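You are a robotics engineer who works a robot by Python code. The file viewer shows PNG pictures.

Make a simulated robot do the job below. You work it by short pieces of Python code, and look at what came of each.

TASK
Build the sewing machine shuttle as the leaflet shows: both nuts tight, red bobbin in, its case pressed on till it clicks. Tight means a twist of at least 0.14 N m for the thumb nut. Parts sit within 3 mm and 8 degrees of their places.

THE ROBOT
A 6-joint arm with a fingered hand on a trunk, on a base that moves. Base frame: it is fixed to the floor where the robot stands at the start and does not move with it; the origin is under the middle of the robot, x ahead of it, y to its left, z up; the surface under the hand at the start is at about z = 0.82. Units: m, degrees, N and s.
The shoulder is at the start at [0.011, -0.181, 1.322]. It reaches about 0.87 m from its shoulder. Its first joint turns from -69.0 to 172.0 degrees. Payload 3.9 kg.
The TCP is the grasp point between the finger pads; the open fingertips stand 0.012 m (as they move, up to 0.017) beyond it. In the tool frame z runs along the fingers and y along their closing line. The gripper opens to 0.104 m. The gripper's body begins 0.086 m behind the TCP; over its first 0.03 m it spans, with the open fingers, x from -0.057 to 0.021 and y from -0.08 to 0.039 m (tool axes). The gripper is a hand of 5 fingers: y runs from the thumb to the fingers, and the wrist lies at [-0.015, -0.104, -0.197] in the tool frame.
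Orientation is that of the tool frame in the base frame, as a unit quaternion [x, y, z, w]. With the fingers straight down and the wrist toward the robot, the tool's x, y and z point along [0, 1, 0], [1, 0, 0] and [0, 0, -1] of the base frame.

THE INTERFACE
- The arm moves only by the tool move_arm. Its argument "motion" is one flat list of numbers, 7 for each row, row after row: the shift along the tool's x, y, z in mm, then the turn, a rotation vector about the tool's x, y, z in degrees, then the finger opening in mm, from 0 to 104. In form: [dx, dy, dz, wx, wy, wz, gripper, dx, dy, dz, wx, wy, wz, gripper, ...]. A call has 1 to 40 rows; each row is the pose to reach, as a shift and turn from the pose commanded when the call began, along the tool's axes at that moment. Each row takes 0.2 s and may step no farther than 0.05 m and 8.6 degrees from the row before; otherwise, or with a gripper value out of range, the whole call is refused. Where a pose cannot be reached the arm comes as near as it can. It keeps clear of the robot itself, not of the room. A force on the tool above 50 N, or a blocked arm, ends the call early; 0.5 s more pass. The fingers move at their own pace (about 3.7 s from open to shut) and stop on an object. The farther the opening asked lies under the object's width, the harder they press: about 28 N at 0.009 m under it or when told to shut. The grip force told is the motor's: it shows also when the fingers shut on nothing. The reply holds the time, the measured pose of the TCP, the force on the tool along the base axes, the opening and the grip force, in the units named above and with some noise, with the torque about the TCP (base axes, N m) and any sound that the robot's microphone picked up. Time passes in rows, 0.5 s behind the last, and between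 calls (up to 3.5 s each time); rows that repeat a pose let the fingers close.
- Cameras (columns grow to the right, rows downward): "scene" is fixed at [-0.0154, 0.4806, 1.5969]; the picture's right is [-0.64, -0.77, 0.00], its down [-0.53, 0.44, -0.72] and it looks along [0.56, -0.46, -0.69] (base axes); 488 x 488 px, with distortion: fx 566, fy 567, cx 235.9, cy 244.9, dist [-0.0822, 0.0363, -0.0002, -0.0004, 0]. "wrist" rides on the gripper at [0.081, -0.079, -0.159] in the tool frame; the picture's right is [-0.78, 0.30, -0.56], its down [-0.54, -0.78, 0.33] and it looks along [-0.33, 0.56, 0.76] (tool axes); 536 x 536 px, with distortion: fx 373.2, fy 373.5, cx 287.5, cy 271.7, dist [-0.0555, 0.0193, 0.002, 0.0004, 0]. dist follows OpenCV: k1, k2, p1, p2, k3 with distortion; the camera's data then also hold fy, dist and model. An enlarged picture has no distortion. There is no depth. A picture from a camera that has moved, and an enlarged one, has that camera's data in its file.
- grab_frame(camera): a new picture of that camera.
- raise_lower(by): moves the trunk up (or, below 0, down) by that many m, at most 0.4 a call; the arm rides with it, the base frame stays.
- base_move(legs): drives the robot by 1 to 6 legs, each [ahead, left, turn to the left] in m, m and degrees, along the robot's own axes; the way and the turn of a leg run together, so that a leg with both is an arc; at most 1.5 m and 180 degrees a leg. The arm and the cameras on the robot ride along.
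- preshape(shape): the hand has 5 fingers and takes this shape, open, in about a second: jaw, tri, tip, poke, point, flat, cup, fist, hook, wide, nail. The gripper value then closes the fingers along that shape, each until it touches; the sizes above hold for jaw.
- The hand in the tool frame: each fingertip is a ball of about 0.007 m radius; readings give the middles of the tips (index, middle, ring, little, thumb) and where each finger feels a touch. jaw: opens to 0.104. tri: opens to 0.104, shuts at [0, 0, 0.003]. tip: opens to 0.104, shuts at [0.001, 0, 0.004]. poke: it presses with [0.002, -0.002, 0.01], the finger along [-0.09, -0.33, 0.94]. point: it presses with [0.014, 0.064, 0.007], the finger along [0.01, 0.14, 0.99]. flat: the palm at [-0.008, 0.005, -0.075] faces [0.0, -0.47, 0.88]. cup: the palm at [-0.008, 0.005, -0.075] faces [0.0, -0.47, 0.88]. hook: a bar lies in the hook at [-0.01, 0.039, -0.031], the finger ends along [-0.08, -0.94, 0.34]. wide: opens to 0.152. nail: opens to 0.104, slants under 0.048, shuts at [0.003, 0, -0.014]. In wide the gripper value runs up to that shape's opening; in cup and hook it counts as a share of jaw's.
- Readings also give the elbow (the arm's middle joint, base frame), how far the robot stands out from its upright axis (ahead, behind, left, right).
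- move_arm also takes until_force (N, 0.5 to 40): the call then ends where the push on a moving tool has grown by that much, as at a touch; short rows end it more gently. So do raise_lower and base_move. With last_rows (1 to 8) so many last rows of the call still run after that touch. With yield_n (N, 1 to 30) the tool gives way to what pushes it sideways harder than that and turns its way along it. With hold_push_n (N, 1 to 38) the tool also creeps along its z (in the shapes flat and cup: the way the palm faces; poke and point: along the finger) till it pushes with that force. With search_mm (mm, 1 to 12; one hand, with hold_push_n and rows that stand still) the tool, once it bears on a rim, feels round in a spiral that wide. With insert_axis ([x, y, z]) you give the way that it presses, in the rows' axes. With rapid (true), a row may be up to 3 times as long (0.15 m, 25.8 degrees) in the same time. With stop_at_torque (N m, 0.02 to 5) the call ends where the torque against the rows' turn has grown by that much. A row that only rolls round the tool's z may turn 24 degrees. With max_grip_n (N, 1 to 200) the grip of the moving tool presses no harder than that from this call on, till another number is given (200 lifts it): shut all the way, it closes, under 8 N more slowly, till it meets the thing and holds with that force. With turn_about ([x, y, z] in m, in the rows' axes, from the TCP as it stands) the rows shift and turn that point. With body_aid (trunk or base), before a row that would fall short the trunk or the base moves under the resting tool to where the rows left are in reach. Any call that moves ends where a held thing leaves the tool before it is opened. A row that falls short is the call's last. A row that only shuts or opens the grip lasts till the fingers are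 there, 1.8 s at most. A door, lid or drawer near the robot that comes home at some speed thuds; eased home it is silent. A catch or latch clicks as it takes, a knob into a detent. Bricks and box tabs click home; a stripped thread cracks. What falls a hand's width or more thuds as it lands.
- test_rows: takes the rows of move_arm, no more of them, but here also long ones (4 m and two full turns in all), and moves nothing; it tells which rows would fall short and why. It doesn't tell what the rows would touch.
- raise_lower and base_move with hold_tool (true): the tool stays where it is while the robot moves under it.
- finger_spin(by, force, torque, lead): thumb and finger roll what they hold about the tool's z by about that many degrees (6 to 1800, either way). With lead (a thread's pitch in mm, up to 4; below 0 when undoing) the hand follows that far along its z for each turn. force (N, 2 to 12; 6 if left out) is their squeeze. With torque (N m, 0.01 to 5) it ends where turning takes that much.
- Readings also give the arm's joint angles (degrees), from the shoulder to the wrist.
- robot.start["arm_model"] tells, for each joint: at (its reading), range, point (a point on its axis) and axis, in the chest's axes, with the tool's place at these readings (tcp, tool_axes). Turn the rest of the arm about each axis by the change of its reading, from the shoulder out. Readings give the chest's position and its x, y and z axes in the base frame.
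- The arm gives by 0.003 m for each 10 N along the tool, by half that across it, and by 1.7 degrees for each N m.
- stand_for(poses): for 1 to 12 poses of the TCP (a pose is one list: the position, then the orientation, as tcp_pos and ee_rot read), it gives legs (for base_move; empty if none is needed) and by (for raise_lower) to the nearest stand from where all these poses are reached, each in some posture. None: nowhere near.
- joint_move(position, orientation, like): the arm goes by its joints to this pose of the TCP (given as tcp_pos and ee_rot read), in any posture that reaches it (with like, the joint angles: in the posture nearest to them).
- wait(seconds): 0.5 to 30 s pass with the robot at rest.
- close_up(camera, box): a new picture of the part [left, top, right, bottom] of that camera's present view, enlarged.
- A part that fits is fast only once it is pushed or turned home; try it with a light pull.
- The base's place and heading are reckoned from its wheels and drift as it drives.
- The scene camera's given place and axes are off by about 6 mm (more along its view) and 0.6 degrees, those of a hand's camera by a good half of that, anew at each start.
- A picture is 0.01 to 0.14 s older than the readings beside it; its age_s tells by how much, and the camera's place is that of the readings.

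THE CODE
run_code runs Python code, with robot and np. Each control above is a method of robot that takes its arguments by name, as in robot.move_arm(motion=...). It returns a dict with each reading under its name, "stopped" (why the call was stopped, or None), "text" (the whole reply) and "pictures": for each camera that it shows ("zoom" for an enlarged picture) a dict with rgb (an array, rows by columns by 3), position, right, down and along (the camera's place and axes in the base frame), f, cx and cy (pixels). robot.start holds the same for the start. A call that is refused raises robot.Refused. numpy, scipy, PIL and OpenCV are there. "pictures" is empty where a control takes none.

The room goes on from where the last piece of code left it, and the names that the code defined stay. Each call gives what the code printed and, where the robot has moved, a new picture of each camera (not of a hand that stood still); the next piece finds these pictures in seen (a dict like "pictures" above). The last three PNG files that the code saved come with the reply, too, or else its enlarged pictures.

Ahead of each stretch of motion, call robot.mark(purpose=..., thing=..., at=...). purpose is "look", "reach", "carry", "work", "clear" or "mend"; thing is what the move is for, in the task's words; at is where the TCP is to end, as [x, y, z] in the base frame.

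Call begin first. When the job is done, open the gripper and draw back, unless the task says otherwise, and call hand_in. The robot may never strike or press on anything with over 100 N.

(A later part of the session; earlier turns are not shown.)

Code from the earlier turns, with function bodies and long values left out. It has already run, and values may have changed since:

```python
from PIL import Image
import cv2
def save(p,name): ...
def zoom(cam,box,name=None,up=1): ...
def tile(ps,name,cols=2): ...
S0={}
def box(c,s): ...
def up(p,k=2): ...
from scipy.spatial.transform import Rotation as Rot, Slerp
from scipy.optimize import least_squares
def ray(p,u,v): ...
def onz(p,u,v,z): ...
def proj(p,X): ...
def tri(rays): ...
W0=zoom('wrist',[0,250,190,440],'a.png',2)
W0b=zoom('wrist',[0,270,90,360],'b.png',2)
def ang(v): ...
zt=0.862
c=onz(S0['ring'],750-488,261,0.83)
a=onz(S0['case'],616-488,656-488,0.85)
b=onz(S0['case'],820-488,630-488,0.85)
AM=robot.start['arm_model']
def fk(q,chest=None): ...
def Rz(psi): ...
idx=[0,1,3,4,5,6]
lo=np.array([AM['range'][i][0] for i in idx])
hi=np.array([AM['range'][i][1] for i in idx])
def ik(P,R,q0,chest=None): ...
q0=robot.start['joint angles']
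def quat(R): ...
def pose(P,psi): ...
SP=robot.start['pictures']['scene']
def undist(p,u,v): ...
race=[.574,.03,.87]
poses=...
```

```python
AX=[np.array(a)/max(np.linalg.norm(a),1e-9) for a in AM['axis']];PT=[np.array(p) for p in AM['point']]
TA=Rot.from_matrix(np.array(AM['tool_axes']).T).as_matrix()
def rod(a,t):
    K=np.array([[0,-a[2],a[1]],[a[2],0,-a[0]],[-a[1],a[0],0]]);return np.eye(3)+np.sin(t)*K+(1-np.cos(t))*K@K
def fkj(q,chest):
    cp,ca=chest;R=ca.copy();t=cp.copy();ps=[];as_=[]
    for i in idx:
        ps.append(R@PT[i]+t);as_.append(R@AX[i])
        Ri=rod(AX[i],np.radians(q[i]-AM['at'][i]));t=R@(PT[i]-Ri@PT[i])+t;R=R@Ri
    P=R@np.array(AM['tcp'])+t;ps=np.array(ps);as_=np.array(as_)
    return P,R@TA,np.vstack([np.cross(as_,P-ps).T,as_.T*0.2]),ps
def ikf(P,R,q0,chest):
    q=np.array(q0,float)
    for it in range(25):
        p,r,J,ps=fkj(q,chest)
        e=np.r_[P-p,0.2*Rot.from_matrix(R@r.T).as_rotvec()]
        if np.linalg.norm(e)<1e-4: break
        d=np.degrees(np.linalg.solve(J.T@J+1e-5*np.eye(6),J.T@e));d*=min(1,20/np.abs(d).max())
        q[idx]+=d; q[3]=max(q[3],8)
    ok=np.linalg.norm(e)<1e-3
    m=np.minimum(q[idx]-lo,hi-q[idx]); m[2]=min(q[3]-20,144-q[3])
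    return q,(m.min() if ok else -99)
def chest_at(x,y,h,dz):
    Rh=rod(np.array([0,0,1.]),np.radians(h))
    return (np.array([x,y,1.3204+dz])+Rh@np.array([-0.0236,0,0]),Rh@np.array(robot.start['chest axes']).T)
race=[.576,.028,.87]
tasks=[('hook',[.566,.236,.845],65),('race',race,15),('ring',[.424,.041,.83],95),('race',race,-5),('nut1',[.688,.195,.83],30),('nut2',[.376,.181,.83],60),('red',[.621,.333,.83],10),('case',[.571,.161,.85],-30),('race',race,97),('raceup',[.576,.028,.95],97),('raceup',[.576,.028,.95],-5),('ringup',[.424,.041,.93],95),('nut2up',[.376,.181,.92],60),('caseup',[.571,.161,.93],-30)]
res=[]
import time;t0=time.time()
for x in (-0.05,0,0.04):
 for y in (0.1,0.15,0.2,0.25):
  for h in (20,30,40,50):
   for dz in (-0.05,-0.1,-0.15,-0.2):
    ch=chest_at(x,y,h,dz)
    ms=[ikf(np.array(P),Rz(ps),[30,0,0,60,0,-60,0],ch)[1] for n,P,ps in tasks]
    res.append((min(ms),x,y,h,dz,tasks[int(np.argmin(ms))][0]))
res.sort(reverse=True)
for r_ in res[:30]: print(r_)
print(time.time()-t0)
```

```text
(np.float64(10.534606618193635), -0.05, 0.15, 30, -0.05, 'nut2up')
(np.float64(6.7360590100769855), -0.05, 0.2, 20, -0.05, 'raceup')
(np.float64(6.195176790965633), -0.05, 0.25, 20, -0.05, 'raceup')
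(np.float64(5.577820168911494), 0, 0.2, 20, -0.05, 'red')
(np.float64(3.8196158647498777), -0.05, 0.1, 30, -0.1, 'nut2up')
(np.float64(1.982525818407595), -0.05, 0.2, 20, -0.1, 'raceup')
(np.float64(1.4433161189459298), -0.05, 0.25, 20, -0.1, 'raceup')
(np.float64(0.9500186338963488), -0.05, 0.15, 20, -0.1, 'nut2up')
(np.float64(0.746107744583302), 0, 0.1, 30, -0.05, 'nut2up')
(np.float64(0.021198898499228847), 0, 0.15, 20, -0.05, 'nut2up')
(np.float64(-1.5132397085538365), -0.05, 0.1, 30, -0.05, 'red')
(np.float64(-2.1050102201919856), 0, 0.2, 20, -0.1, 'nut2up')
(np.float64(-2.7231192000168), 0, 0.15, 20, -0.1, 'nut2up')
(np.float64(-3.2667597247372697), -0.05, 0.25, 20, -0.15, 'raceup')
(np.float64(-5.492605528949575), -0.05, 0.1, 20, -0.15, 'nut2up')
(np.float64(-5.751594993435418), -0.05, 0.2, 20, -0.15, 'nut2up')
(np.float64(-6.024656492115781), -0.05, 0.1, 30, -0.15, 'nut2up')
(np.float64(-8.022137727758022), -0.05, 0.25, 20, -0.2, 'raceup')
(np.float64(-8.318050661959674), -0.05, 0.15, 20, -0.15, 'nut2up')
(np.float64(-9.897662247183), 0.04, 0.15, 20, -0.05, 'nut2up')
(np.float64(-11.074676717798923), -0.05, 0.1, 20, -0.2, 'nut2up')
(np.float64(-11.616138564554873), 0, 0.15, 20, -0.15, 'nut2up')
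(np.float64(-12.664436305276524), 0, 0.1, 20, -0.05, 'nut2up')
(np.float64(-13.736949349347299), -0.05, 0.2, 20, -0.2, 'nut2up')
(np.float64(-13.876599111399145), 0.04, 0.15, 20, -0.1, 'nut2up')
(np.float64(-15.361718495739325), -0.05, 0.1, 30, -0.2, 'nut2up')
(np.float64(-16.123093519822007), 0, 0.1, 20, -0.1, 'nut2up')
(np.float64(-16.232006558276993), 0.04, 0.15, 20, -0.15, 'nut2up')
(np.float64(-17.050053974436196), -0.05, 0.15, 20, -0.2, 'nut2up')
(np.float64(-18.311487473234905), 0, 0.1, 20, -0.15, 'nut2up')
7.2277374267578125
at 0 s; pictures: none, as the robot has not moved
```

```python
res=[]
tasks2=[t for t in tasks if not t[0].startswith('nut2')]+[('nut2',[.376,.181,.83],90),('nut2up',[.376,.181,.9],90)]
for x in (-0.08,-0.05,-0.025,0,0.025):
 for y in (0.1,0.13,0.16,0.2):
  for h in (20,25,30,35,40):
   for dz in (0,-0.03,-0.06,-0.09):
    ch=chest_at(x,y,h,dz)
    ms=[ikf(np.array(P),Rz(ps),[30,0,0,60,0,-60,0],ch)[1] for n,P,ps in tasks2]
    res.append((round(min(ms),1),x,y,h,dz,tasks2[int(np.argmin(ms))][0]))
res.sort(reverse=True)
for r_ in res[:20]: print(r_)
for st in [res[0][1:5],(-0.03,0.16,30,-0.05)]:
  ch=chest_at(*st);print(st)
  for n,P,ps in tasks2:
    q,m=ikf(np.array(P),Rz(ps),[30,0,0,60,0,-60,0],ch);print(n,ps,q.round(0),round(m),fkj(q,ch)[3][2])
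```

```text
(np.float64(16.5), -0.05, 0.2, 30, 0, 'nut1')
(np.float64(15.8), -0.05, 0.16, 30, -0.03, 'red')
(np.float64(14.5), -0.025, 0.16, 30, 0, 'red')
(np.float64(13.1), 0, 0.1, 35, 0, 'red')
(np.float64(13.0), -0.025, 0.2, 25, 0, 'red')
(np.float64(12.4), -0.025, 0.2, 25, -0.03, 'red')
(np.float64(12.0), -0.025, 0.13, 30, -0.03, 'red')
(np.float64(11.6), -0.05, 0.2, 25, -0.03, 'raceup')
(np.float64(11.5), -0.025, 0.13, 30, 0, 'red')
(np.float64(11.3), -0.05, 0.13, 30, -0.06, 'nut2up')
(np.float64(11.2), 0, 0.2, 25, 0, 'red')
(np.float64(10.7), 0, 0.13, 30, 0, 'red')
(np.float64(10.4), -0.025, 0.16, 25, 0, 'red')
(np.float64(9.9), 0, 0.13, 30, -0.03, 'red')
(np.float64(9.8), -0.025, 0.1, 35, 0, 'red')
(np.float64(9.6), -0.025, 0.16, 25, -0.03, 'red')
(np.float64(9.3), -0.025, 0.13, 30, -0.06, 'nut2up')
(np.float64(9.1), 0, 0.1, 30, 0, 'red')
(np.float64(9.1), -0.025, 0.1, 30, -0.03, 'red')
(np.float64(9.0), -0.025, 0.2, 20, 0, 'red')
(-0.05, 0.2, 30, 0)
hook 65 [ 24.  15.   0.  76.  37. -71. -41.] 38 [0.2312 0.0559 1.0413]
race 15 [  0.  38.   0.  94.  26. -58.  21.] 50 [ 0.1807 -0.1093  1.0605]
ring 95 [-13.  52.   0. 100.  85. -65. -67.] 44 [ 0.1691 -0.1822  1.1162]
race -5 [  3.  31.   0.  93.   8. -66.  40.] 49 [ 0.1756 -0.0744  1.0397]
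nut1 30 [ 44.  15.   0.  36.  21. -46. -17.] 16 [0.3051 0.1012 1.1115]
red 10 [ 39.  -4.   0.  43. -21. -48.  31.] 19 [0.2393 0.1859 1.0816]
case -30 [ 20.   4.   0.  75. -28. -76.  62.] 27 [0.1828 0.1012 1.0197]
race 97 [ 31.  40.   0.  55.  71. -91. -87.] 24 [ 0.2918 -0.0547  1.1171]
raceup 97 [ 28.  46.   0.  70.  78. -96. -75.] 19 [ 0.2877 -0.089   1.1337]
raceup -5 [  4.  39.   0. 104.  15. -78.  44.] 37 [ 0.1968 -0.1039  1.0657]
ringup 95 [-27.  87.   0. 112. 112. -42. -63.] 32 [ 0.2334 -0.2253  1.2921]
caseup -30 [ 23.   4.   0.  87. -27. -88.  55.] 27 [0.1972 0.1061 1.0273]
nut2 90 [ -7.  23.   0. 112.  52. -79. -51.] 32 [ 0.1088 -0.0638  1.0149]
nut2up 90 [ -6.  30.   0. 123.  57. -83. -40.] 21 [ 0.1327 -0.0934  1.0334]
(-0.03, 0.16, 30, -0.05)
hook 65 [ 25.  10.   0.  86.  31. -79. -34.] 33 [0.2409 0.0422 0.9866]
race 15 [  1.  36.   0. 105.  22. -69.  25.] 39 [ 0.1999 -0.141   1.0052]
ring 95 [-16.  57.   0. 113.  83. -63. -54.] 31 [ 0.1923 -0.2383  1.0882]
race -5 [  5.  28.   0. 104.   5. -78.  40.] 37 [ 0.195  -0.094   0.9812]
nut1 30 [ 39.  11.   0.  56.  13. -58.  -7.] 34 [0.2992 0.0678 1.0352]
red 10 [ 38.  -9.   0.  52. -25. -58.  30.] 14 [0.2417 0.1691 1.0327]
case -30 [ 21.  -2.   0.  82. -34. -84.  58.] 21 [0.1932 0.0963 0.9736]
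race 97 [ 23.  42.   0.  77.  75. -92. -71.] 23 [ 0.2905 -0.1188  1.0574]
raceup 97 [ 26.  48.   0.  85.  82. -97. -62.] 18 [ 0.3007 -0.1418  1.0851]
raceup -5 [  9.  33.   0. 112.  11. -91.  42.] 24 [ 0.2271 -0.109   1.0032]
ringup 95 [-30. 100.   0. 124. 107. -29. -44.] -99 [ 0.2836 -0.2421  1.308 ]
caseup -30 [ 26.  -3.   0.  91. -34. -95.  51.] 20 [0.2143 0.1103 0.9876]
nut2 90 [ -4.  15.   0. 121.  44. -90. -45.] 23 [ 0.1178 -0.0596  0.9499]
nut2up 90 [ -1.  20.   0. 130.  50. -97. -34.] 14 [ 0.15   -0.073   0.9595]
at 0 s; pictures: none, as the robot has not moved
```

```python
robot.mark(purpose='reach',thing='shuttle hook',at=[0.545,0.375,1.095])
r=robot.base_move(legs=[[0.016,0.186,30]])
print(r['text'])
```

```text
t: 2.5
tcp_pos: [0.5454, 0.3786, 1.0943]
ee_rot: [0.497, 0.868, 0.0, -0.001]
wrist_force: [-0.2, 0.4, 0.2]
torque: [-0.06, 0.01, -0.03]
grip_width: 0.1039
gripper_force: 0.1
shape: jaw
fingertips: [[0.0058, 0.0582, 0.0032], [-0.011, 0.0591, 0.0047], [-0.0279, 0.0587, -0.0003], [-0.0431, 0.0571, -0.0188], [-0.0001, -0.0589, 0.002]]
joint angles: [43.2, -17.3, 0.0, 89.2, -17.2, -95.3, 0.3]
elbow: [0.2246, 0.2334, 1.1135]
trunk travel left (down, up): [-0.424, 0.033]
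robot x, y, heading: [-0.0315, 0.1779, 30.4]
stands out: [0.674, 0.315, 0.286, 0.29]
chest position: [-0.055, 0.1661, 1.321]
chest axes: [[0.8626, 0.5059, -0.0051], [-0.5059, 0.8626, 0.0011], [0.005, 0.0016, 1.0]]
at 3 s; pictures: scene, wrist
```

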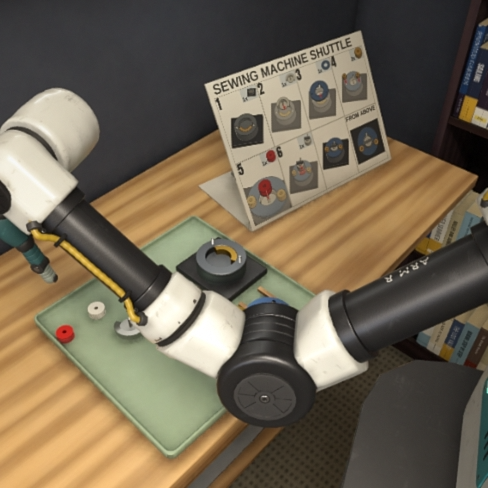

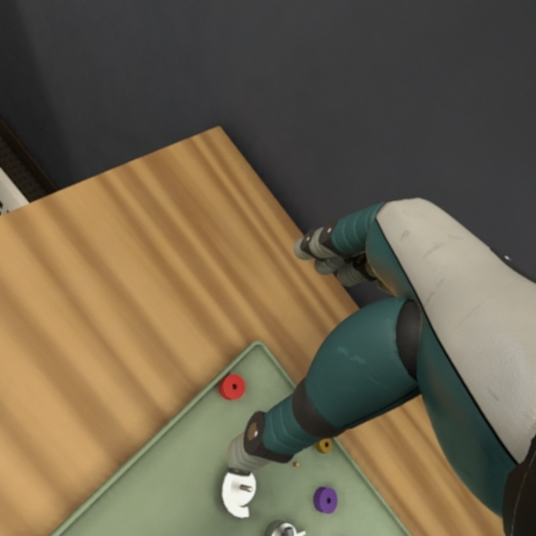

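```python
last=r
VIEWS={}
def wview(tag,items):
    VIEWS.setdefault(tag,{'state':{k:v for k,v in last.items() if k!='pictures'}})
    for n,(c,s) in items.items():
        b=box(c,s)
        dx=max(0,-b[0])-max(0,b[2]-536);dy=max(0,-b[1])-max(0,b[3]-536)
        VIEWS[tag][n]=zoom('wrist',[b[0]+dx,b[1]+dy,b[2]+dx,b[3]+dy])
    return [VIEWS[tag][n] for n in items]
ps=[zoom('scene',b) for b in ([255,68,320,133],[290,57,355,122],[322,42,387,107],[338,105,403,170])]
tile(ps,'a.png')
ps=wview('v1',{'red':((238,372),80),'hook':((240,492),70),'nut1':((313,455),70),'purple':((310,505),70)})
tile(ps,'b.png')
for p in ps: print(p['position'],p['along'],p['right'])
S0['purple']=zoom('scene',box((150,274),40))
```

```text
[0.4357 0.4096 1.2523] [ 0.6466 -0.0064 -0.7628] [ 0.6496 -0.5196  0.5551]
[0.4357 0.4096 1.2523] [ 0.6466 -0.0064 -0.7628] [ 0.6496 -0.5196  0.5551]
[0.4357 0.4096 1.2523] [ 0.6466 -0.0064 -0.7628] [ 0.6496 -0.5196  0.5551]
[0.4357 0.4096 1.2523] [ 0.6466 -0.0064 -0.7628] [ 0.6496 -0.5196  0.5551]
at 3 s; pictures: a.png, b.png
```

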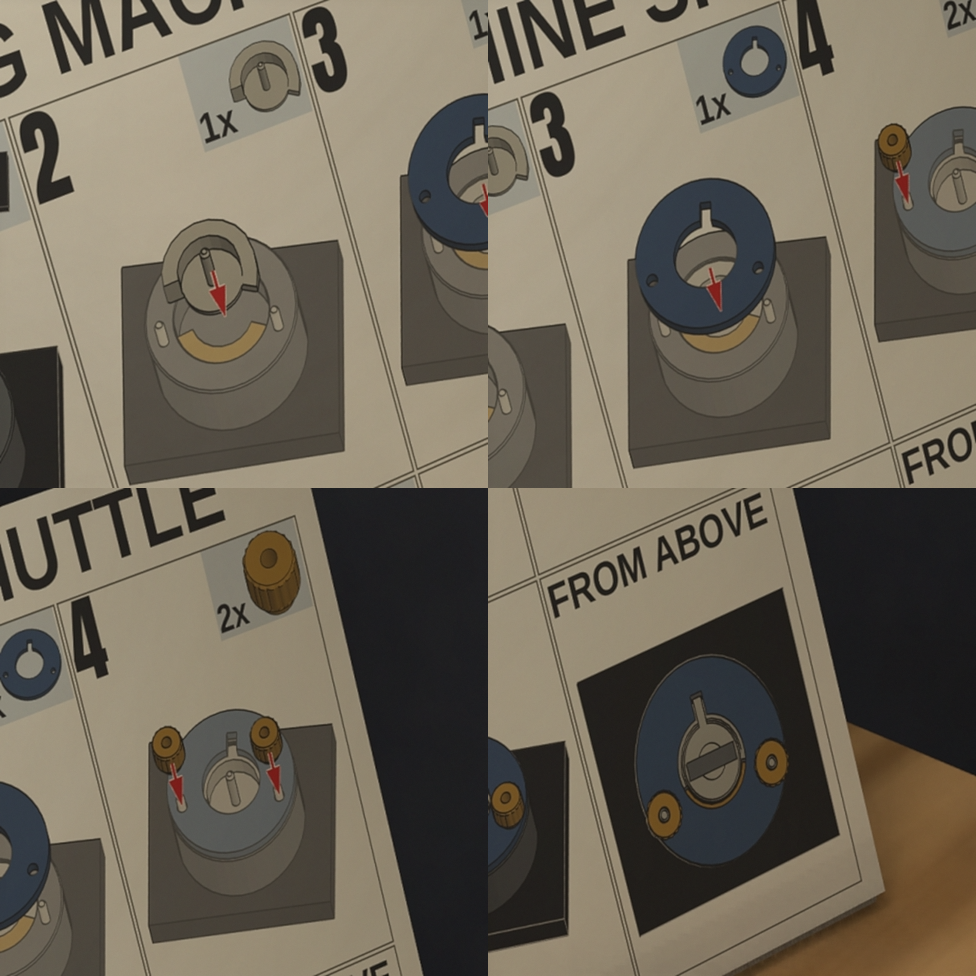

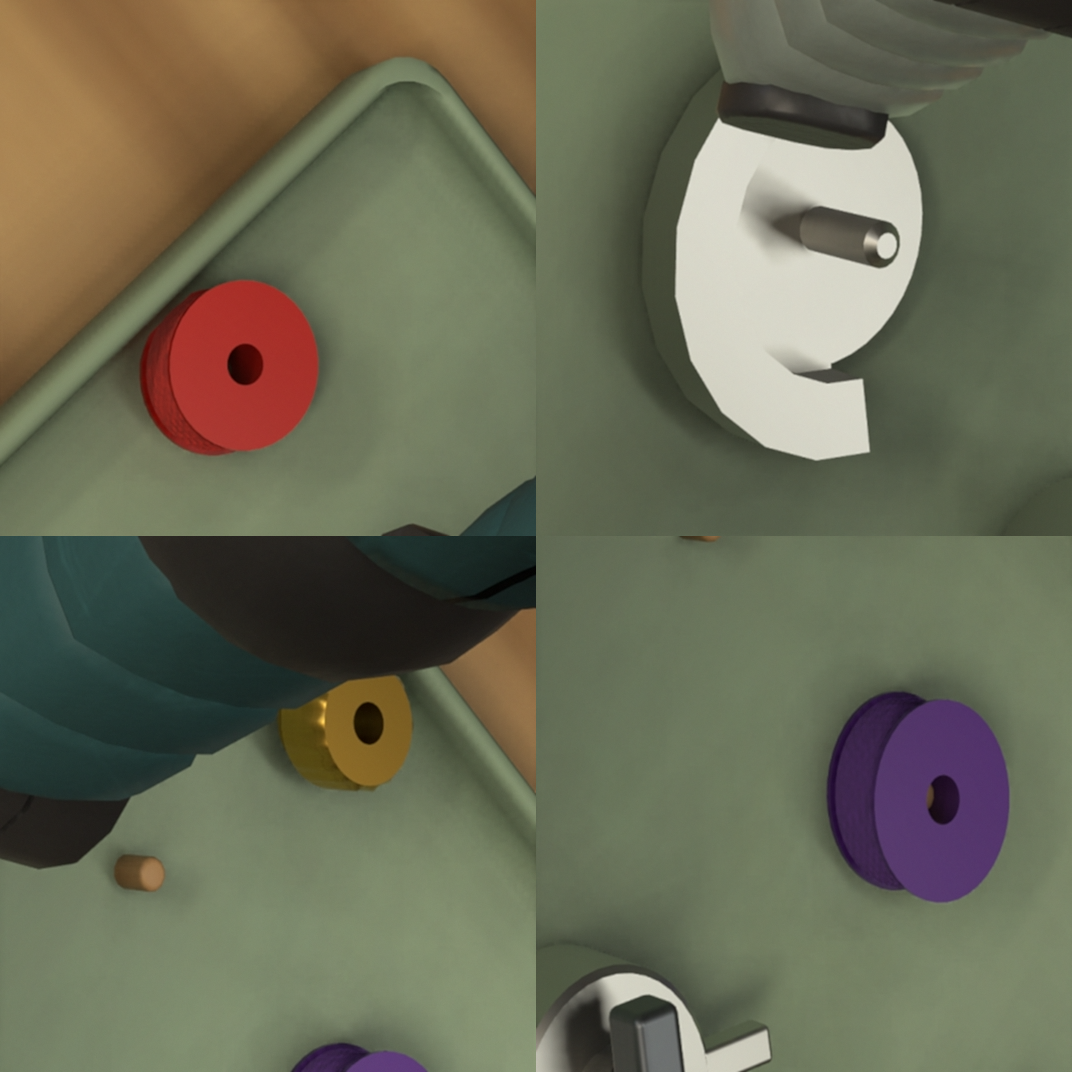

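```python
V=VIEWS['v1']
print('hook',tri([ray(S0['hook'],227,651-488),ray(V['hook'],887-536,246)]))
print('hook tip',tri([ray(S0['hook'],397.5,671.5-488),ray(V['hook'],869.5-536,451.5)]))
print('hook tip in',tri([ray(S0['hook'],343.5,680-488),ray(V['hook'],862-536,379)]))
print('red',tri([ray(S0['red'],236,227.5),ray(V['red'],245,364)]))
print('nut1',tri([ray(S0['nut1'],723-488,221),ray(V['nut1'],368,723-536)]))
print('peg',tri([ray(S0['pin'],734-488,715-488),ray(V['nut1'],152,874-536)]))
c=onz(S0['hook'],227,651-488,.85)
for uv in [(102,681),(397.5,671.5)]:
    X=onz(S0['hook'],uv[0],uv[1]-488,0.837);print(X,ang(X-c),np.linalg.norm((X-c)[:2]))
robot.mark(purpose='reach',thing='shuttle hook',at=[0.567,0.236,0.846])
last=robot.preshape(shape='tip');print(last['text'])
```

```text
hook (array([0.5728, 0.2294, 0.8444]), [np.float64(0.004485130465887062), np.float64(0.004485130465887033)])
hook tip (array([0.5593, 0.2044, 0.8318]), [np.float64(0.004433424558013963), np.float64(0.004433424558014061)])
hook tip in (array([0.5638, 0.2128, 0.8318]), [np.float64(0.004520686426959553), np.float64(0.004520686426959638)])
red (array([0.6283, 0.3264, 0.8277]), [np.float64(0.00481496958655304), np.float64(0.0048149695865530445)])
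nut1 (array([0.6848, 0.1942, 0.8424]), [np.float64(0.00396698800617987), np.float64(0.003966988006179897)])
peg (array([0.6425, 0.2   , 0.8296]), [np.float64(0.004237801889807233), np.float64(0.004237801889807424)])
[0.5841 0.2522 0.837 ] 41.78736419240753 0.024618775958464772
[0.5526 0.2107 0.837 ] -117.4846509662096 0.028332785396369034
t: 3.4
tcp_pos: [0.5455, 0.3783, 1.0942]
ee_rot: [0.497, 0.868, 0.0, -0.001]
wrist_force: [0.2, 0.0, 0.5]
torque: [-0.01, 0.0, -0.02]
grip_width: 0.1034
gripper_force: 0.0
shape: tip
fingertips: [[0.0005, 0.0579, 0.0034], [-0.0091, -0.0044, -0.0422], [-0.0251, -0.0075, -0.05], [-0.0367, -0.0087, -0.0556], [-0.0001, -0.0589, 0.002]]
joint angles: [43.2, -17.3, 0.0, 89.2, -17.3, -95.3, 0.3]
elbow: [0.2246, 0.2334, 1.1135]
trunk travel left (down, up): [-0.424, 0.033]
robot x, y, heading: [-0.0315, 0.1778, 30.4]
stands out: [0.665, 0.315, 0.286, 0.29]
chest position: [-0.0549, 0.1657, 1.321]
chest axes: [[0.8626, 0.5058, -0.0051], [-0.5058, 0.8626, 0.0013], [0.0051, 0.0014, 1.0]]
at 3 s; pictures: scene, wrist
```

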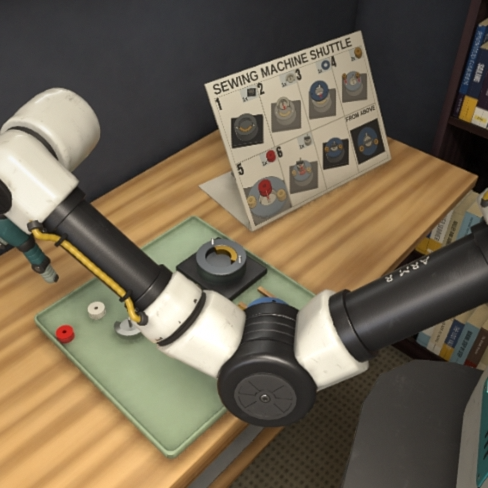

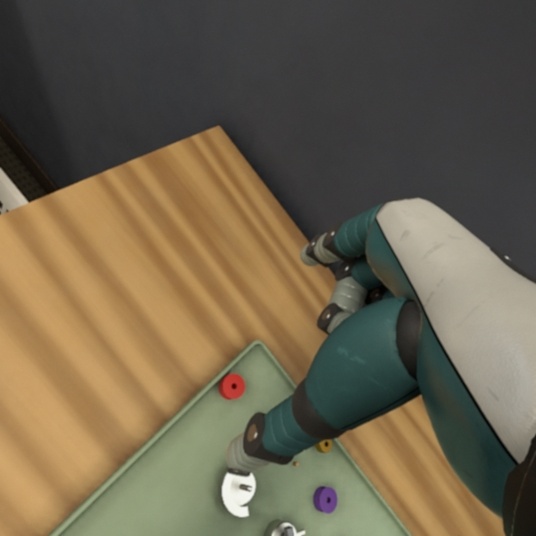

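```python
def cur():
    return np.array(last['tcp_pos'],float),Rot.from_quat(last['ee_rot']).as_matrix()
def yaw(R): return ang(R[:,1])
def chest(): return (np.array(last['chest position']),Rot.from_matrix(np.array(last['chest axes']).T).as_matrix())
GR=104.
def rows_for(wps,g=None,v=40,w=7.5,blend=0.03,nmin=2,gfrac=1.0,hold=0,start=None):
    # wps: list of (P,R); v mm/row, w deg/row at the most
    P0,R0=start if start is not None else cur()
    Ps=[P0]+[np.array(p,float) for p,_ in wps];Rs=[R0]
    for _,R in wps: Rs.append(Rs[-1] if R is None else (Rz(R) if np.isscalar(R) else R))
    cost=[max(np.linalg.norm(Ps[i+1]-Ps[i])*1000/v,np.degrees(Rot.from_matrix(Rs[i].T@Rs[i+1]).magnitude())/w,1e-3) for i in range(len(wps))]
    T=np.r_[0,np.cumsum(cost)]
    sl=Slerp(T,Rot.from_matrix(Rs))
    tt=np.linspace(0,T[-1],600)
    PP=np.stack([np.interp(tt,T,[p[k] for p in Ps]) for k in range(3)],1)
    for i in range(1,len(wps)):
        la=np.linalg.norm(Ps[i]-Ps[i-1]);lb=np.linalg.norm(Ps[i+1]-Ps[i])
        fa=min(0.45,blend/max(la,1e-6));fb=min(0.45,blend/max(lb,1e-6))
        ta=T[i]-fa*cost[i-1];tb=T[i]+fb*cost[i]
        A=Ps[i]+fa*(Ps[i-1]-Ps[i]);B=Ps[i]+fb*(Ps[i+1]-Ps[i])
        m=(tt>=ta)&(tt<=tb);s=np.interp(tt[m],[ta,T[i],tb],[0,.5,1])[:,None]
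        PP[m]=(1-s)**2*A+2*s*(1-s)*Ps[i]+s**2*B
    n=max(nmin,int(np.ceil(T[-1]*1.05+1.5)))
    while True:
        wgt=np.minimum(1,np.minimum(np.arange(n)+.8,n-1-np.arange(n)+.6)/2.2);u=np.cumsum(wgt)/wgt.sum()*T[-1]
        u=np.minimum(u,T[-1])
        P=np.stack([np.interp(u,tt,PP[:,k]) for k in range(3)],1);RR=sl(u)
        st=np.linalg.norm(np.diff(np.vstack([P0,P]),axis=0),axis=1).max()
        al=Rot.concatenate([Rot.from_matrix(R0),RR]);sa=np.degrees((al[:-1].inv()*al[1:]).magnitude()).max()
        if st<0.049 and sa<8.4: break
        n+=1
    g=GR if g is None else g
    rows=[]
    for k in range(n):
        rows.append(list(R0.T@(P[k]-P0)*1000)+list(np.degrees(Rot.from_matrix(R0.T@RR[k].as_matrix()).as_rotvec()))+[g if (k+1)/n>=1-gfrac else GR])
    rows+= [rows[-1]]*hold
    q=last['joint angles'];mm=99
    for k in range(n):
        q,m=ikf(P[k],RR[k].as_matrix(),q,chest());mm=min(mm,m)
    return rows,mm
def brief(r):
    R=Rot.from_quat(r['ee_rot']).as_matrix()
    print('t',r['t'],'stop:',r['stopped'],'tcp',r['tcp_pos'],'yaw %.1f'%yaw(R),'z',R[:,2].round(3),'F',r['wrist_force'],'T',r['torque'],'grip',r['grip_width'],r['gripper_force'])
    skip=('t:','tcp_pos','ee_rot','wrist_force','torque','grip_width','gripper_force','shape','elbow','trunk travel','stands out','chest axes','robot x')
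    print('   '+' | '.join(l for l in r['text'].split('\n') if not l.startswith(skip)))
def do(rows,**kw):
    global last,GR
    last=robot.move_arm(motion=[float(round(x,3)) for r_ in rows for x in r_],**kw);GR=rows[-1][6]
    brief(last);return last
def go(wps,g=None,kw={},**k2):
    rows,mm=rows_for(wps,g,**k2)
    print('rows',len(rows),'margin',round(mm,1))
    assert mm>1
    return do(rows,**kw)
go([([.568,.235,.95],55)],g=24);
```

```text
rows 7 margin 8.0
t 6.1 stop: None tcp [0.5689, 0.2381, 0.9521] yaw 55.0 z [ 0.001  0.002 -1.   ] F [-0.3, 0.0, 0.4] T [-0.01, -0.02, 0.02] grip 0.0238 0.1
   fingertips: [[0.0009, 0.0178, 0.0036], [-0.0086, -0.0047, -0.0465], [-0.0246, -0.007, -0.0554], [-0.0353, -0.0094, -0.0621], [0.0003, -0.0194, 0.004]] | joint angles: [24.6, 11.8, 0.0, 95.5, 26.2, -85.0, -20.2] | joints allow a turn about the tool's z of: [170.0, -90.0] | chest position: [-0.0535, 0.1633, 1.3214]
at 6 s; pictures: scene, wrist
```

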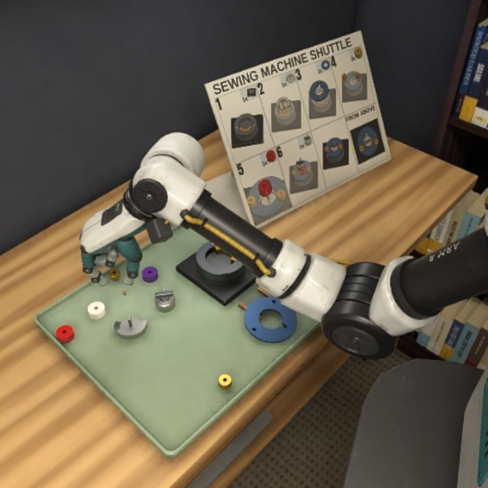

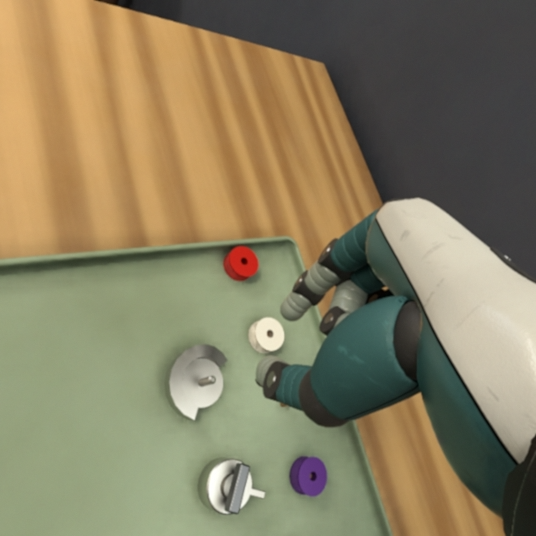

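```python
ps=wview('v2',{'red':((243,261),70),'hook':((200,382),90),'case':((232,486),90),'purple':((310,476),70),'white':((268,335),70),'tips':((282,342),110)})
tile(ps[:4],'a.png')
for p in [last['pictures']['wrist'],seen['wrist']]+ps: print(p['position'],p['along'],p['right'])
S0['white']=zoom('scene',box((96,309),40))
VIEWS['v2']['s_tips']=zoom('scene',box((100,274),40))
def tipsw(st):
    R=Rot.from_quat(st['ee_rot']).as_matrix();return np.array(st['tcp_pos'])+np.array(st['fingertips'])@R.T
def drawtips(p,st,k=1):
    im=up(p,k).copy()
    for X in tipsw(st)[[0,1,4]]:
        uv=proj(p,X)[0];rr=p['f']*0.007/((X-p['position'])@p['along'])
        cv2.circle(im,(int(uv[0]*k),int(uv[1]*k)),int(rr*k),(255,0,0),1)
    return im
tile([ps[4],drawtips(ps[5],last),S0['white'],drawtips(VIEWS['v2']['s_tips'],last)],'b.png')
tile([S0['purple']],'c.png')
```

```text
Traceback (most recent call last):
  File "code13", line 4, in <module>
    for p in [last['pictures']['wrist'],seen['wrist']]+ps: print(p['position'],p['along'],p['right'])
              ~~~~~~~~~~~~~~~~^^^^^^^^^
KeyError: 'wrist'
at 6 s; pictures: a.png
```

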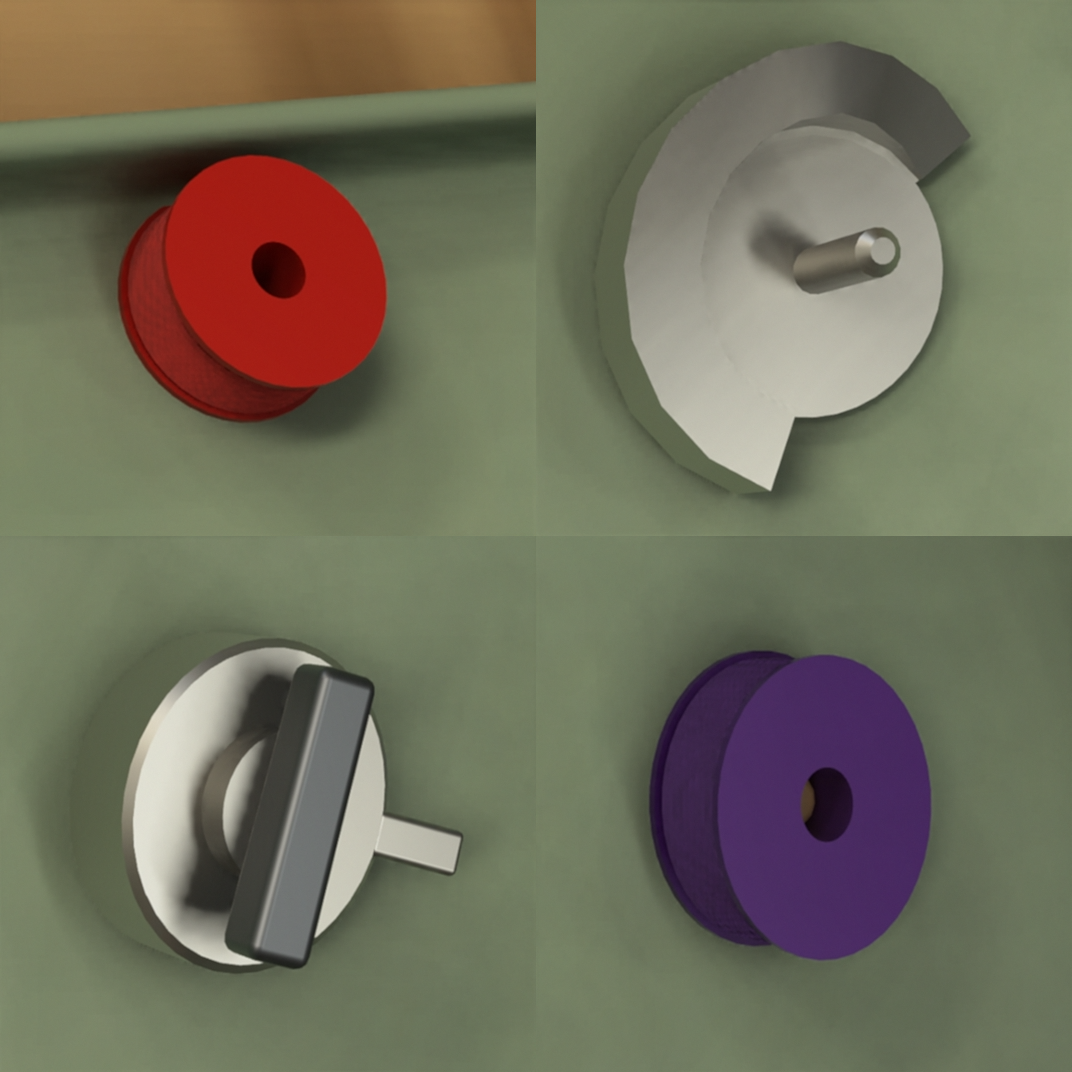

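```python
for p in [seen['wrist']]+ps: print(p['position'],p['along'],p['right'])
S0['white']=zoom('scene',box((96,309),40))
VIEWS['v2']['s_tips']=zoom('scene',box((100,274),40))
def Rc(p): return Rot.from_matrix(np.stack([p['right'],p['down'],p['along']],1)).as_matrix()
for st,p in [(robot.start,robot.start['pictures']['wrist']),(VIEWS['v1']['state'],VIEWS['v1']['red']),(last,ps[0])]:
    R=Rot.from_quat(st['ee_rot']).as_matrix();print(R.T@(p['position']-st['tcp_pos']),(R.T@Rc(p)).T.ravel())
rr=robot.grab_frame(camera='wrist');print(rr['text'],rr.keys())
def tipsw(st):
    R=Rot.from_quat(st['ee_rot']).as_matrix();return np.array(st['tcp_pos'])+np.array(st['fingertips'])@R.T
def drawtips(p,st,k=1):
    im=up(p,k).copy()
    for X in tipsw(st)[[0,1,4]]:
        uv=proj(p,X)[0];rr=p['f']*0.007/((X-p['position'])@p['along'])
        cv2.circle(im,(int(uv[0]*k),int(uv[1]*k)),int(rr*k),(255,0,0),1)
    return im
tile([ps[4],drawtips(ps[5],last),S0['white'],drawtips(VIEWS['v2']['s_tips'],last)],'b.png')
tile([S0['purple']],'c.png')
```

```text
[0.4573 0.2207 1.1095] [ 0.5941  0.2643 -0.7598] [ 0.8044 -0.2066  0.5571]
[0.4573 0.2207 1.1095] [ 0.5941  0.2643 -0.7598] [ 0.8044 -0.2066  0.5571]
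[0.4573 0.2207 1.1095] [ 0.5941  0.2643 -0.7598] [ 0.8044 -0.2066  0.5571]
[0.4573 0.2207 1.1095] [ 0.5941  0.2643 -0.7598] [ 0.8044 -0.2066  0.5571]
[0.4573 0.2207 1.1095] [ 0.5941  0.2643 -0.7598] [ 0.8044 -0.2066  0.5571]
[0.4573 0.2207 1.1095] [ 0.5941  0.2643 -0.7598] [ 0.8044 -0.2066  0.5571]
[0.4573 0.2207 1.1095] [ 0.5941  0.2643 -0.7598] [ 0.8044 -0.2066  0.5571]
[ 0.0822 -0.0789 -0.1567] [-0.7756  0.2953 -0.5579 -0.5349 -0.7767  0.3325 -0.3352  0.5563  0.7604]
[ 0.0825 -0.0791 -0.1578] [-0.7759  0.2967 -0.5567 -0.535  -0.777   0.3316 -0.3342  0.5552  0.7617]
[ 0.0815 -0.078  -0.1575] [-0.7769  0.2935 -0.557  -0.5329 -0.7777  0.3335 -0.3353  0.5559  0.7606]
taken dict_keys(['stopped', 'text', 'taken', 'pictures'])
at 6 s; pictures: b.png, c.png
```

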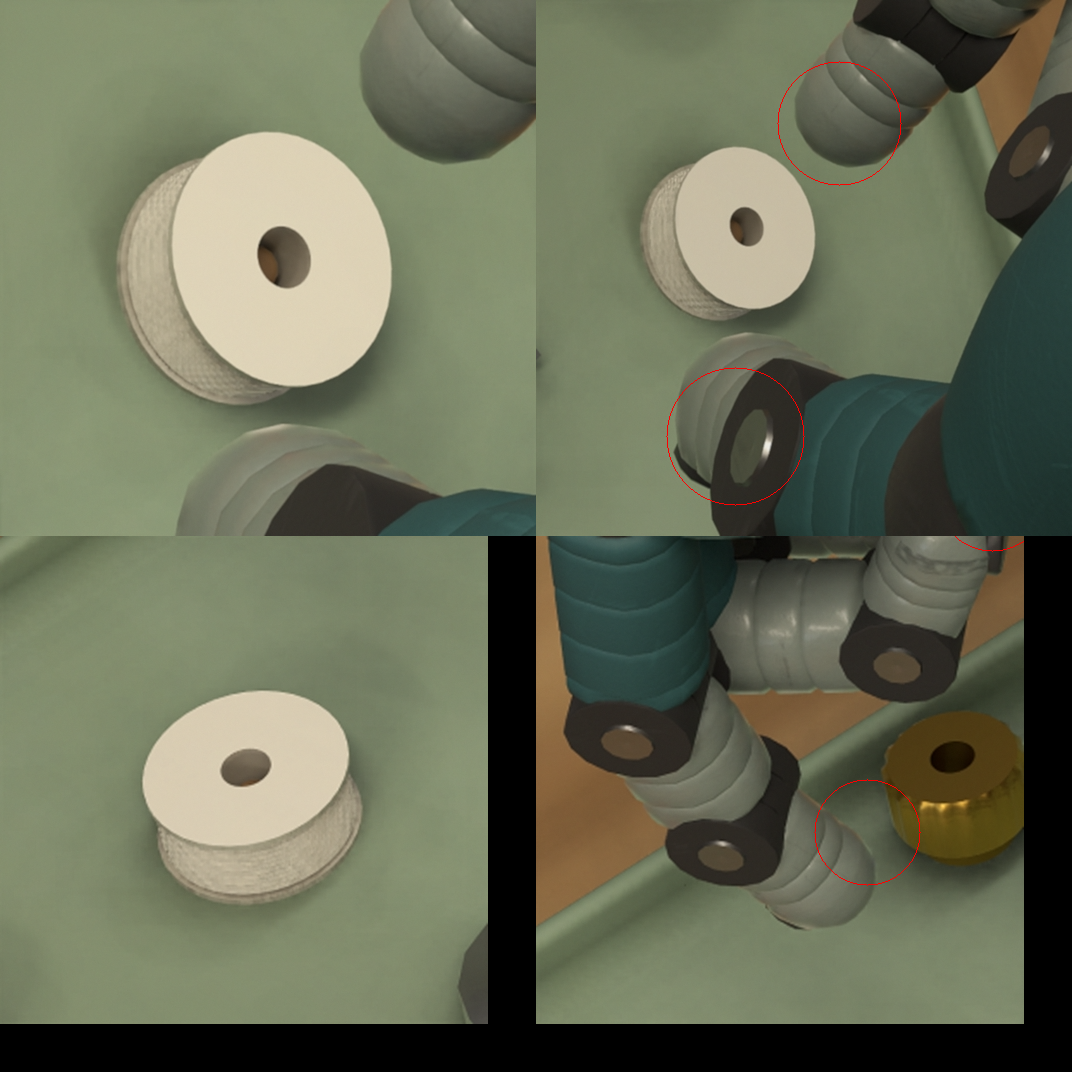

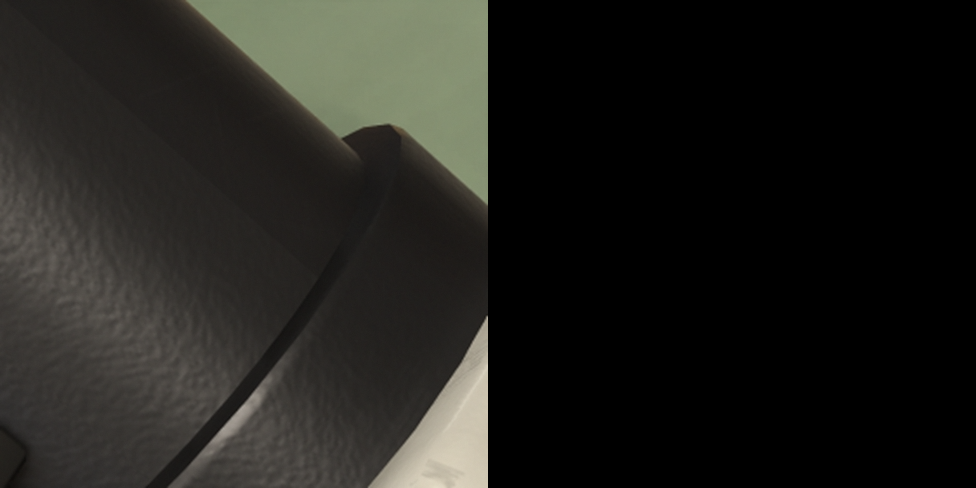

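```python
S0['purple']=zoom('scene',box((150,274),40))
VIEWS['v2']['s_tips2']=zoom('scene',box((112,274),60))
VIEWS['v2']['itip']=zoom('wrist',box((293,308),50))
def grid(p,k=2,step=50):
    im=up(p,k).copy()
    return im
Image.fromarray(up(VIEWS['v2']['s_tips2'])).save('a.png')
tile([S0['purple'],VIEWS['v2']['itip']],'b.png')
```

```text
at 6 s; pictures: a.png, b.png
```

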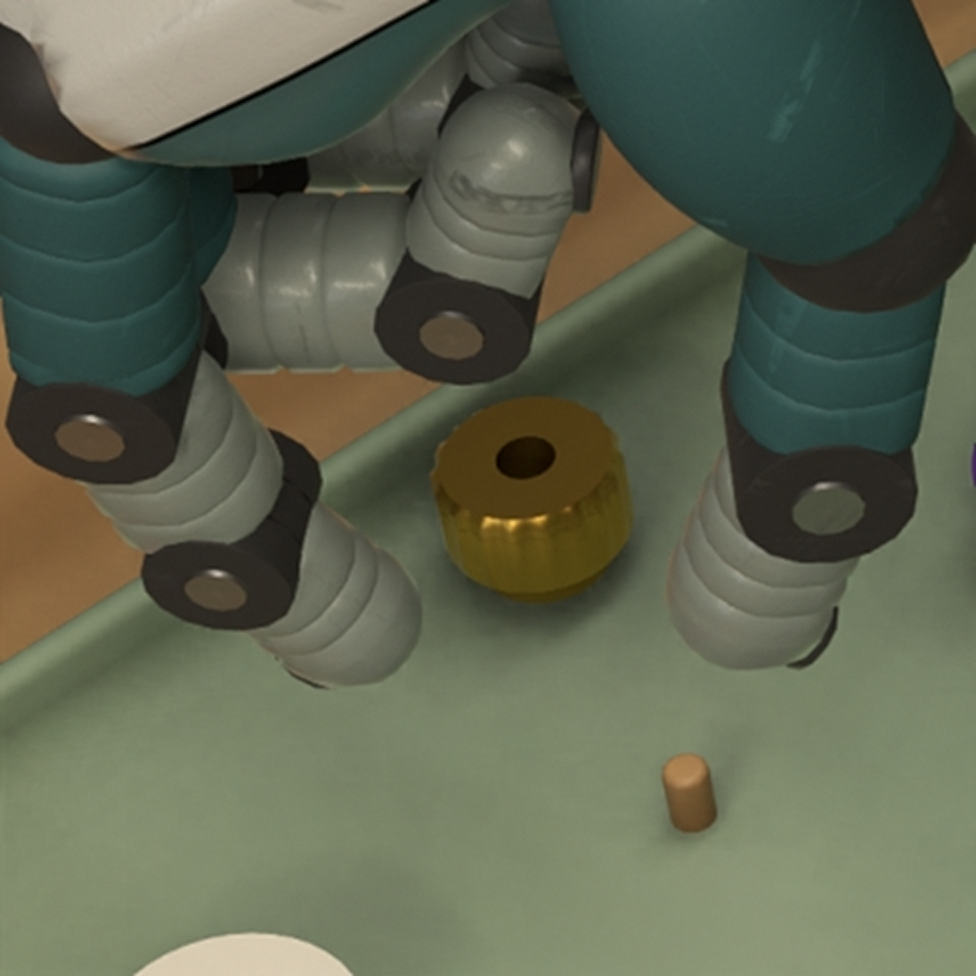

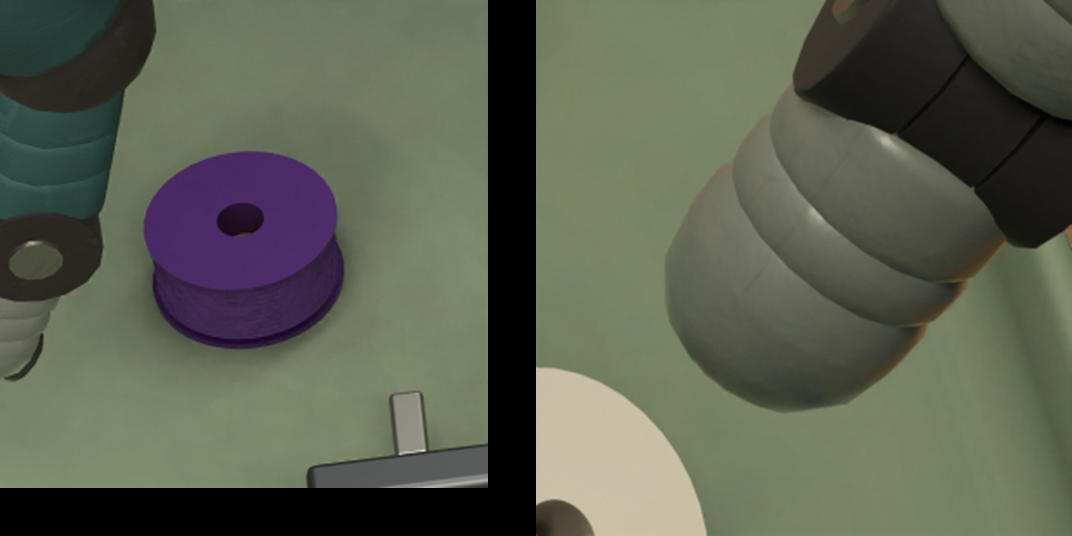

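```python
OBS=[]
def ob(n,tag,p,u,v,s=1.2): OBS.append((n,tag,{k:x for k,x in p.items() if k!='rgb'},u,v,s))
V1=VIEWS['v1'];V2=VIEWS['v2']
ob('studA','s',S0['race'],184,78);ob('studA','v0',W0b,383/2,344/2)
ob('drvAo','s',S0['race'],199,136);ob('drvAo','v0',W0b,285/2,466/2)
ob('drvAi','s',S0['race'],215,159);ob('drvAi','v0',W0b,166/2,558/2)
ob('hook','s',S0['hook'],227,651-488);ob('hook','v1',V1['hook'],887-536,246);ob('hook','v2',V2['hook'],882.5-536,250.5)
ob('hookB','s',S0['hook'],397.5,671.5-488);ob('hookB','v1',V1['hook'],869.5-536,451.5);ob('hookB','v2',V2['hook'],771-536,490.5)
ob('hookBi','s',S0['hook'],343.5,680-488);ob('hookBi','v1',V1['hook'],862-536,379);ob('hookBi','v2',V2['hook'],794.5-536,418)
ob('hookA','s',S0['hook'],102,681-488);ob('hookA','v2',V2['hook'],970-536,136)
ob('red','s',S0['red'],236,227.5);ob('red','v1',V1['red'],245,364);ob('red','v2',V2['red'],278.5,269.5)
ob('nut1','s',S0['nut1'],723-488,221);ob('nut1','v1',V1['nut1'],368,723-536)
ob('peg','s',S0['pin'],734-488,715-488);ob('peg','v1',V1['nut1'],152,874-536)
ob('purple','s',S0['purple'],240,219.5);ob('purple','v1',V1['purple'],943-536,799.5-536);ob('purple','v2',V2['purple'],826.5-536,804-536)
ob('white','s',S0['white'],245.5,767.5-536);ob('white','v2',V2['white'],284,257)
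ob('tabL','s',S0['case'],697-488,580-488,2);ob('tabL','v2',V2['case'],462,833-536,2);ob('tabL','v1',V1['purple'],769-536,1025-536,2)
ob('tabR','s',S0['case'],728-488,577.5-488,2);ob('tabR','v2',V2['case'],453,874-536,2);ob('tabR','v1',V1['purple'],770-536,1061-536,2)
ob('itip2','s',V2['s_tips2'],352/2,615/2,2);ob('itip2','v2',V2['itip'],797-536,280,6)
ob('tpin2','s',V2['s_tips2'],828/2,509/2);ob('tpin2','v2',V2['tips'],751-536,447,2)
CON=[]  # functions of the point dict giving residuals
CON.append(lambda X:[(X['red'][2]-X['purple'][2])/2e-4,(X['red'][2]-X['white'][2])/2e-4,(X['hookB'][2]-X['hookBi'][2])/2e-4,(X['drvAo'][2]-X['drvAi'][2])/2e-4])
CAL={}
def corr(p,tag,c=None):
    c=CAL if c is None else c
    R=p.get('_R');
    if R is None: R=Rc(p);p['_R']=R
    P=np.array(p['position'],float)
    k=c['s'] if tag=='s' else c['w']
    P=P+R@k[:3];R=R@Rot.from_rotvec(k[3:6]).as_matrix()
    if tag!='s' and tag in c:
        k2=c[tag];P=P+k2[:3];R=Rot.from_rotvec(k2[3:6]).as_matrix()@R
    return dict(position=P,right=R[:,0],down=R[:,1],along=R[:,2],f=p['f']*(1+k[6]),cx=p['cx'],cy=p['cy'],rgb=p.get('rgb'))
D=np.radians(1)
def BA(verbose=True,show=None):
    global CAL,PTS
    names=sorted(set(o[0] for o in OBS));names=[n for n in names if len(set(o[1] for o in OBS if o[0]==n))>1]
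    obs=[o for o in OBS if o[0] in names]
    tags=sorted(set(o[1] for o in obs)-{'s'})
    sig={'s':np.r_[[.01]*3,[.8*D]*3,.002],'w':np.r_[[.003]*3,[.35*D]*3,.002]}
    for t in tags: sig[t]=np.r_[[.0003]*3,[.04*D]*3]
    sig['v0']=np.r_[.006,.006,.0005,.06*D,.06*D,.5*D]
    keys=list(sig);off=np.cumsum([0]+[len(sig[k]) for k in keys]);S=np.concatenate([sig[k] for k in keys])
    X0=np.array([tri([ray(o[2],o[3],o[4]) for o in obs if o[0]==n])[0] for n in names])
    def unpack(x):
        c={k:(x[off[i]:off[i+1]]*sig[k]) for i,k in enumerate(keys)}
        return c,dict(zip(names,X0+x[off[-1]:].reshape(-1,3)*1e-3))
    def f(x):
        c,X=unpack(x);r=[x[:off[-1]]];cache={}
        for n,t,p,u,v,s in obs:
            key=(t,tuple(p['position']))
            if key not in cache: cache[key]=corr(p,t,c)
            q=cache[key];d=X[n]-q['position'];ff=p['f']*(1+c['s' if t=='s' else 'w'][6])/(d@q['along'])
            r.append([(p['cx']+ff*(d@q['right'])-u)/s,(p['cy']+ff*(d@q['down'])-v)/s])
        for g in CON: r.append(g(X))
        return np.concatenate(r)
    s=least_squares(f,np.zeros(off[-1]+3*len(names)),diff_step=None,method='trf',loss='soft_l1',f_scale=2)
    CAL,PTS=unpack(s.x);sd=np.sqrt(np.diag(np.linalg.inv(s.jac.T@s.jac)))
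    if verbose:
        print('cost',s.cost,'n',len(s.fun)-len(s.x))
        for i,k in enumerate(keys):
            print(k,(CAL[k][:3]*1000).round(2),(CAL[k][3:6]/D).round(3),CAL[k][6:],*(['sd',(sd[off[i]:off[i+1]]*sig[k])[:3]*1000,(sd[off[i]:off[i+1]]*sig[k])[3:6]/D] if k in 'sw' else []))
        for i,n in enumerate(names):
            if show is None or n in show: print(n,PTS[n],sd[off[-1]+3*i:off[-1]+3*i+3].round(1))
        rs=s.fun[off[-1]:off[-1]+2*len(obs)].reshape(-1,2)
        print('big',[(o[0],o[1],r_.round(1)) for o,r_ in zip(obs,rs) if np.abs(r_).max()>1.8])
BA();print(tipsw(last)[0])
it2=tipsw(last)[0]
CON.append(lambda X:(X['itip2']-it2)/1.2e-3)
BA()
```

```text
cost 9.580054353937847 n 34
s [-3.02 -1.38 17.12] [ 0.193  0.175 -0.286] [0.0005] sd [4.4978 4.1175 5.1026] [0.2043 0.2167 0.2658]
w [-1.35 -0.22 -1.91] [-0.073 -0.158  0.084] [-0.0002] sd [2.5318 2.2097 2.8719] [0.1748 0.2255 0.2287]
v0 [1.46 0.52 0.01] [-0.    -0.001  0.056] []
v1 [-0.01  0.03  0.02] [ 0.008 -0.001 -0.011] []
v2 [-0.   -0.02 -0.02] [-0.008  0.     0.01 ] []
drvAi [0.5946 0.0237 0.8639] [6.  3.9 7.1]
drvAo [0.6043 0.0215 0.8639] [6.1 4.  7.2]
hook [0.5688 0.2292 0.8515] [1.9 1.8 3.4]
hookA [0.5934 0.2427 0.8302] [1.9 1.8 3.5]
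hookB [0.5556 0.2045 0.839 ] [1.9 1.9 3.5]
hookBi [0.5599 0.2124 0.8389] [1.9 1.9 3.5]
itip2 [0.5787 0.2549 0.948 ] [2.1 1.8 3.4]
nut1 [0.6844 0.1911 0.8419] [1.8 1.8 3.6]
peg [0.6397 0.1985 0.833 ] [1.8 1.8 3.6]
purple [0.6465 0.1392 0.839 ] [1.7 1.9 3.5]
red [0.6206 0.3251 0.839 ] [1.8 1.7 3.5]
studA [0.6123 0.0196 0.8778] [6.2 4.  7.1]
tabL [0.5989 0.1438 0.8435] [1.9 2.  3.6]
tabR [0.5963 0.14   0.8437] [1.9 2.  3.6]
tpin2 [0.5439 0.2208 0.9684] [2.2 1.9 3.4]
white [0.6327 0.2582 0.839 ] [1.7 1.7 3.5]
big [('hookBi', 'v2', array([ 0.7, -2.3]))]
[0.5784 0.2532 0.9485]
cost 9.91265188132989 n 37
s [-0.81 -1.47 16.76] [ 0.238  0.108 -0.29 ] [0.0004] sd [3.524  3.5045 4.4275] [0.1971 0.1976 0.2607]
w [-1.2   0.85 -2.86] [-0.027 -0.112  0.03 ] [-0.0001] sd [1.3387 1.3541 1.9105] [0.1494 0.2154 0.2147]
v0 [1.85 0.75 0.01] [-0.    -0.001  0.058] []
v1 [0.03 0.02 0.02] [ 0.008 -0.006 -0.01 ] []
v2 [-0.05 -0.04 -0.02] [-0.01   0.004  0.01 ] []
drvAi [0.5937 0.0231 0.8654] [5.4 3.9 6.6]
drvAo [0.6034 0.0209 0.8654] [5.5 3.9 6.6]
hook [0.5687 0.228  0.8518] [1.2 1.1 1.5]
hookA [0.5933 0.2415 0.8305] [1.2 1.1 1.7]
hookB [0.5555 0.2033 0.8393] [1.2 1.2 1.6]
hookBi [0.5598 0.2112 0.8392] [1.2 1.1 1.6]
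itip2 [0.5785 0.2537 0.9485] [1.  1.  1.1]
nut1 [0.6844 0.1899 0.8423] [1.3 1.2 1.8]
peg [0.6397 0.1974 0.8334] [1.2 1.2 1.7]
purple [0.6465 0.138  0.8394] [1.2 1.2 1.6]
red [0.6205 0.324  0.8394] [1.2 1.  1.6]
studA [0.6114 0.0191 0.8794] [5.7 3.9 6.5]
tabL [0.5989 0.1426 0.8439] [1.3 1.3 1.8]
tabR [0.5963 0.1388 0.8441] [1.3 1.3 1.8]
tpin2 [0.5436 0.2196 0.9689] [1.4 1.1 1.6]
white [0.6326 0.2571 0.8394] [1.1 1.  1.6]
big [('hookBi', 'v2', array([ 0.7, -2.3]))]
at 6 s; pictures: none, as the robot has not moved
```

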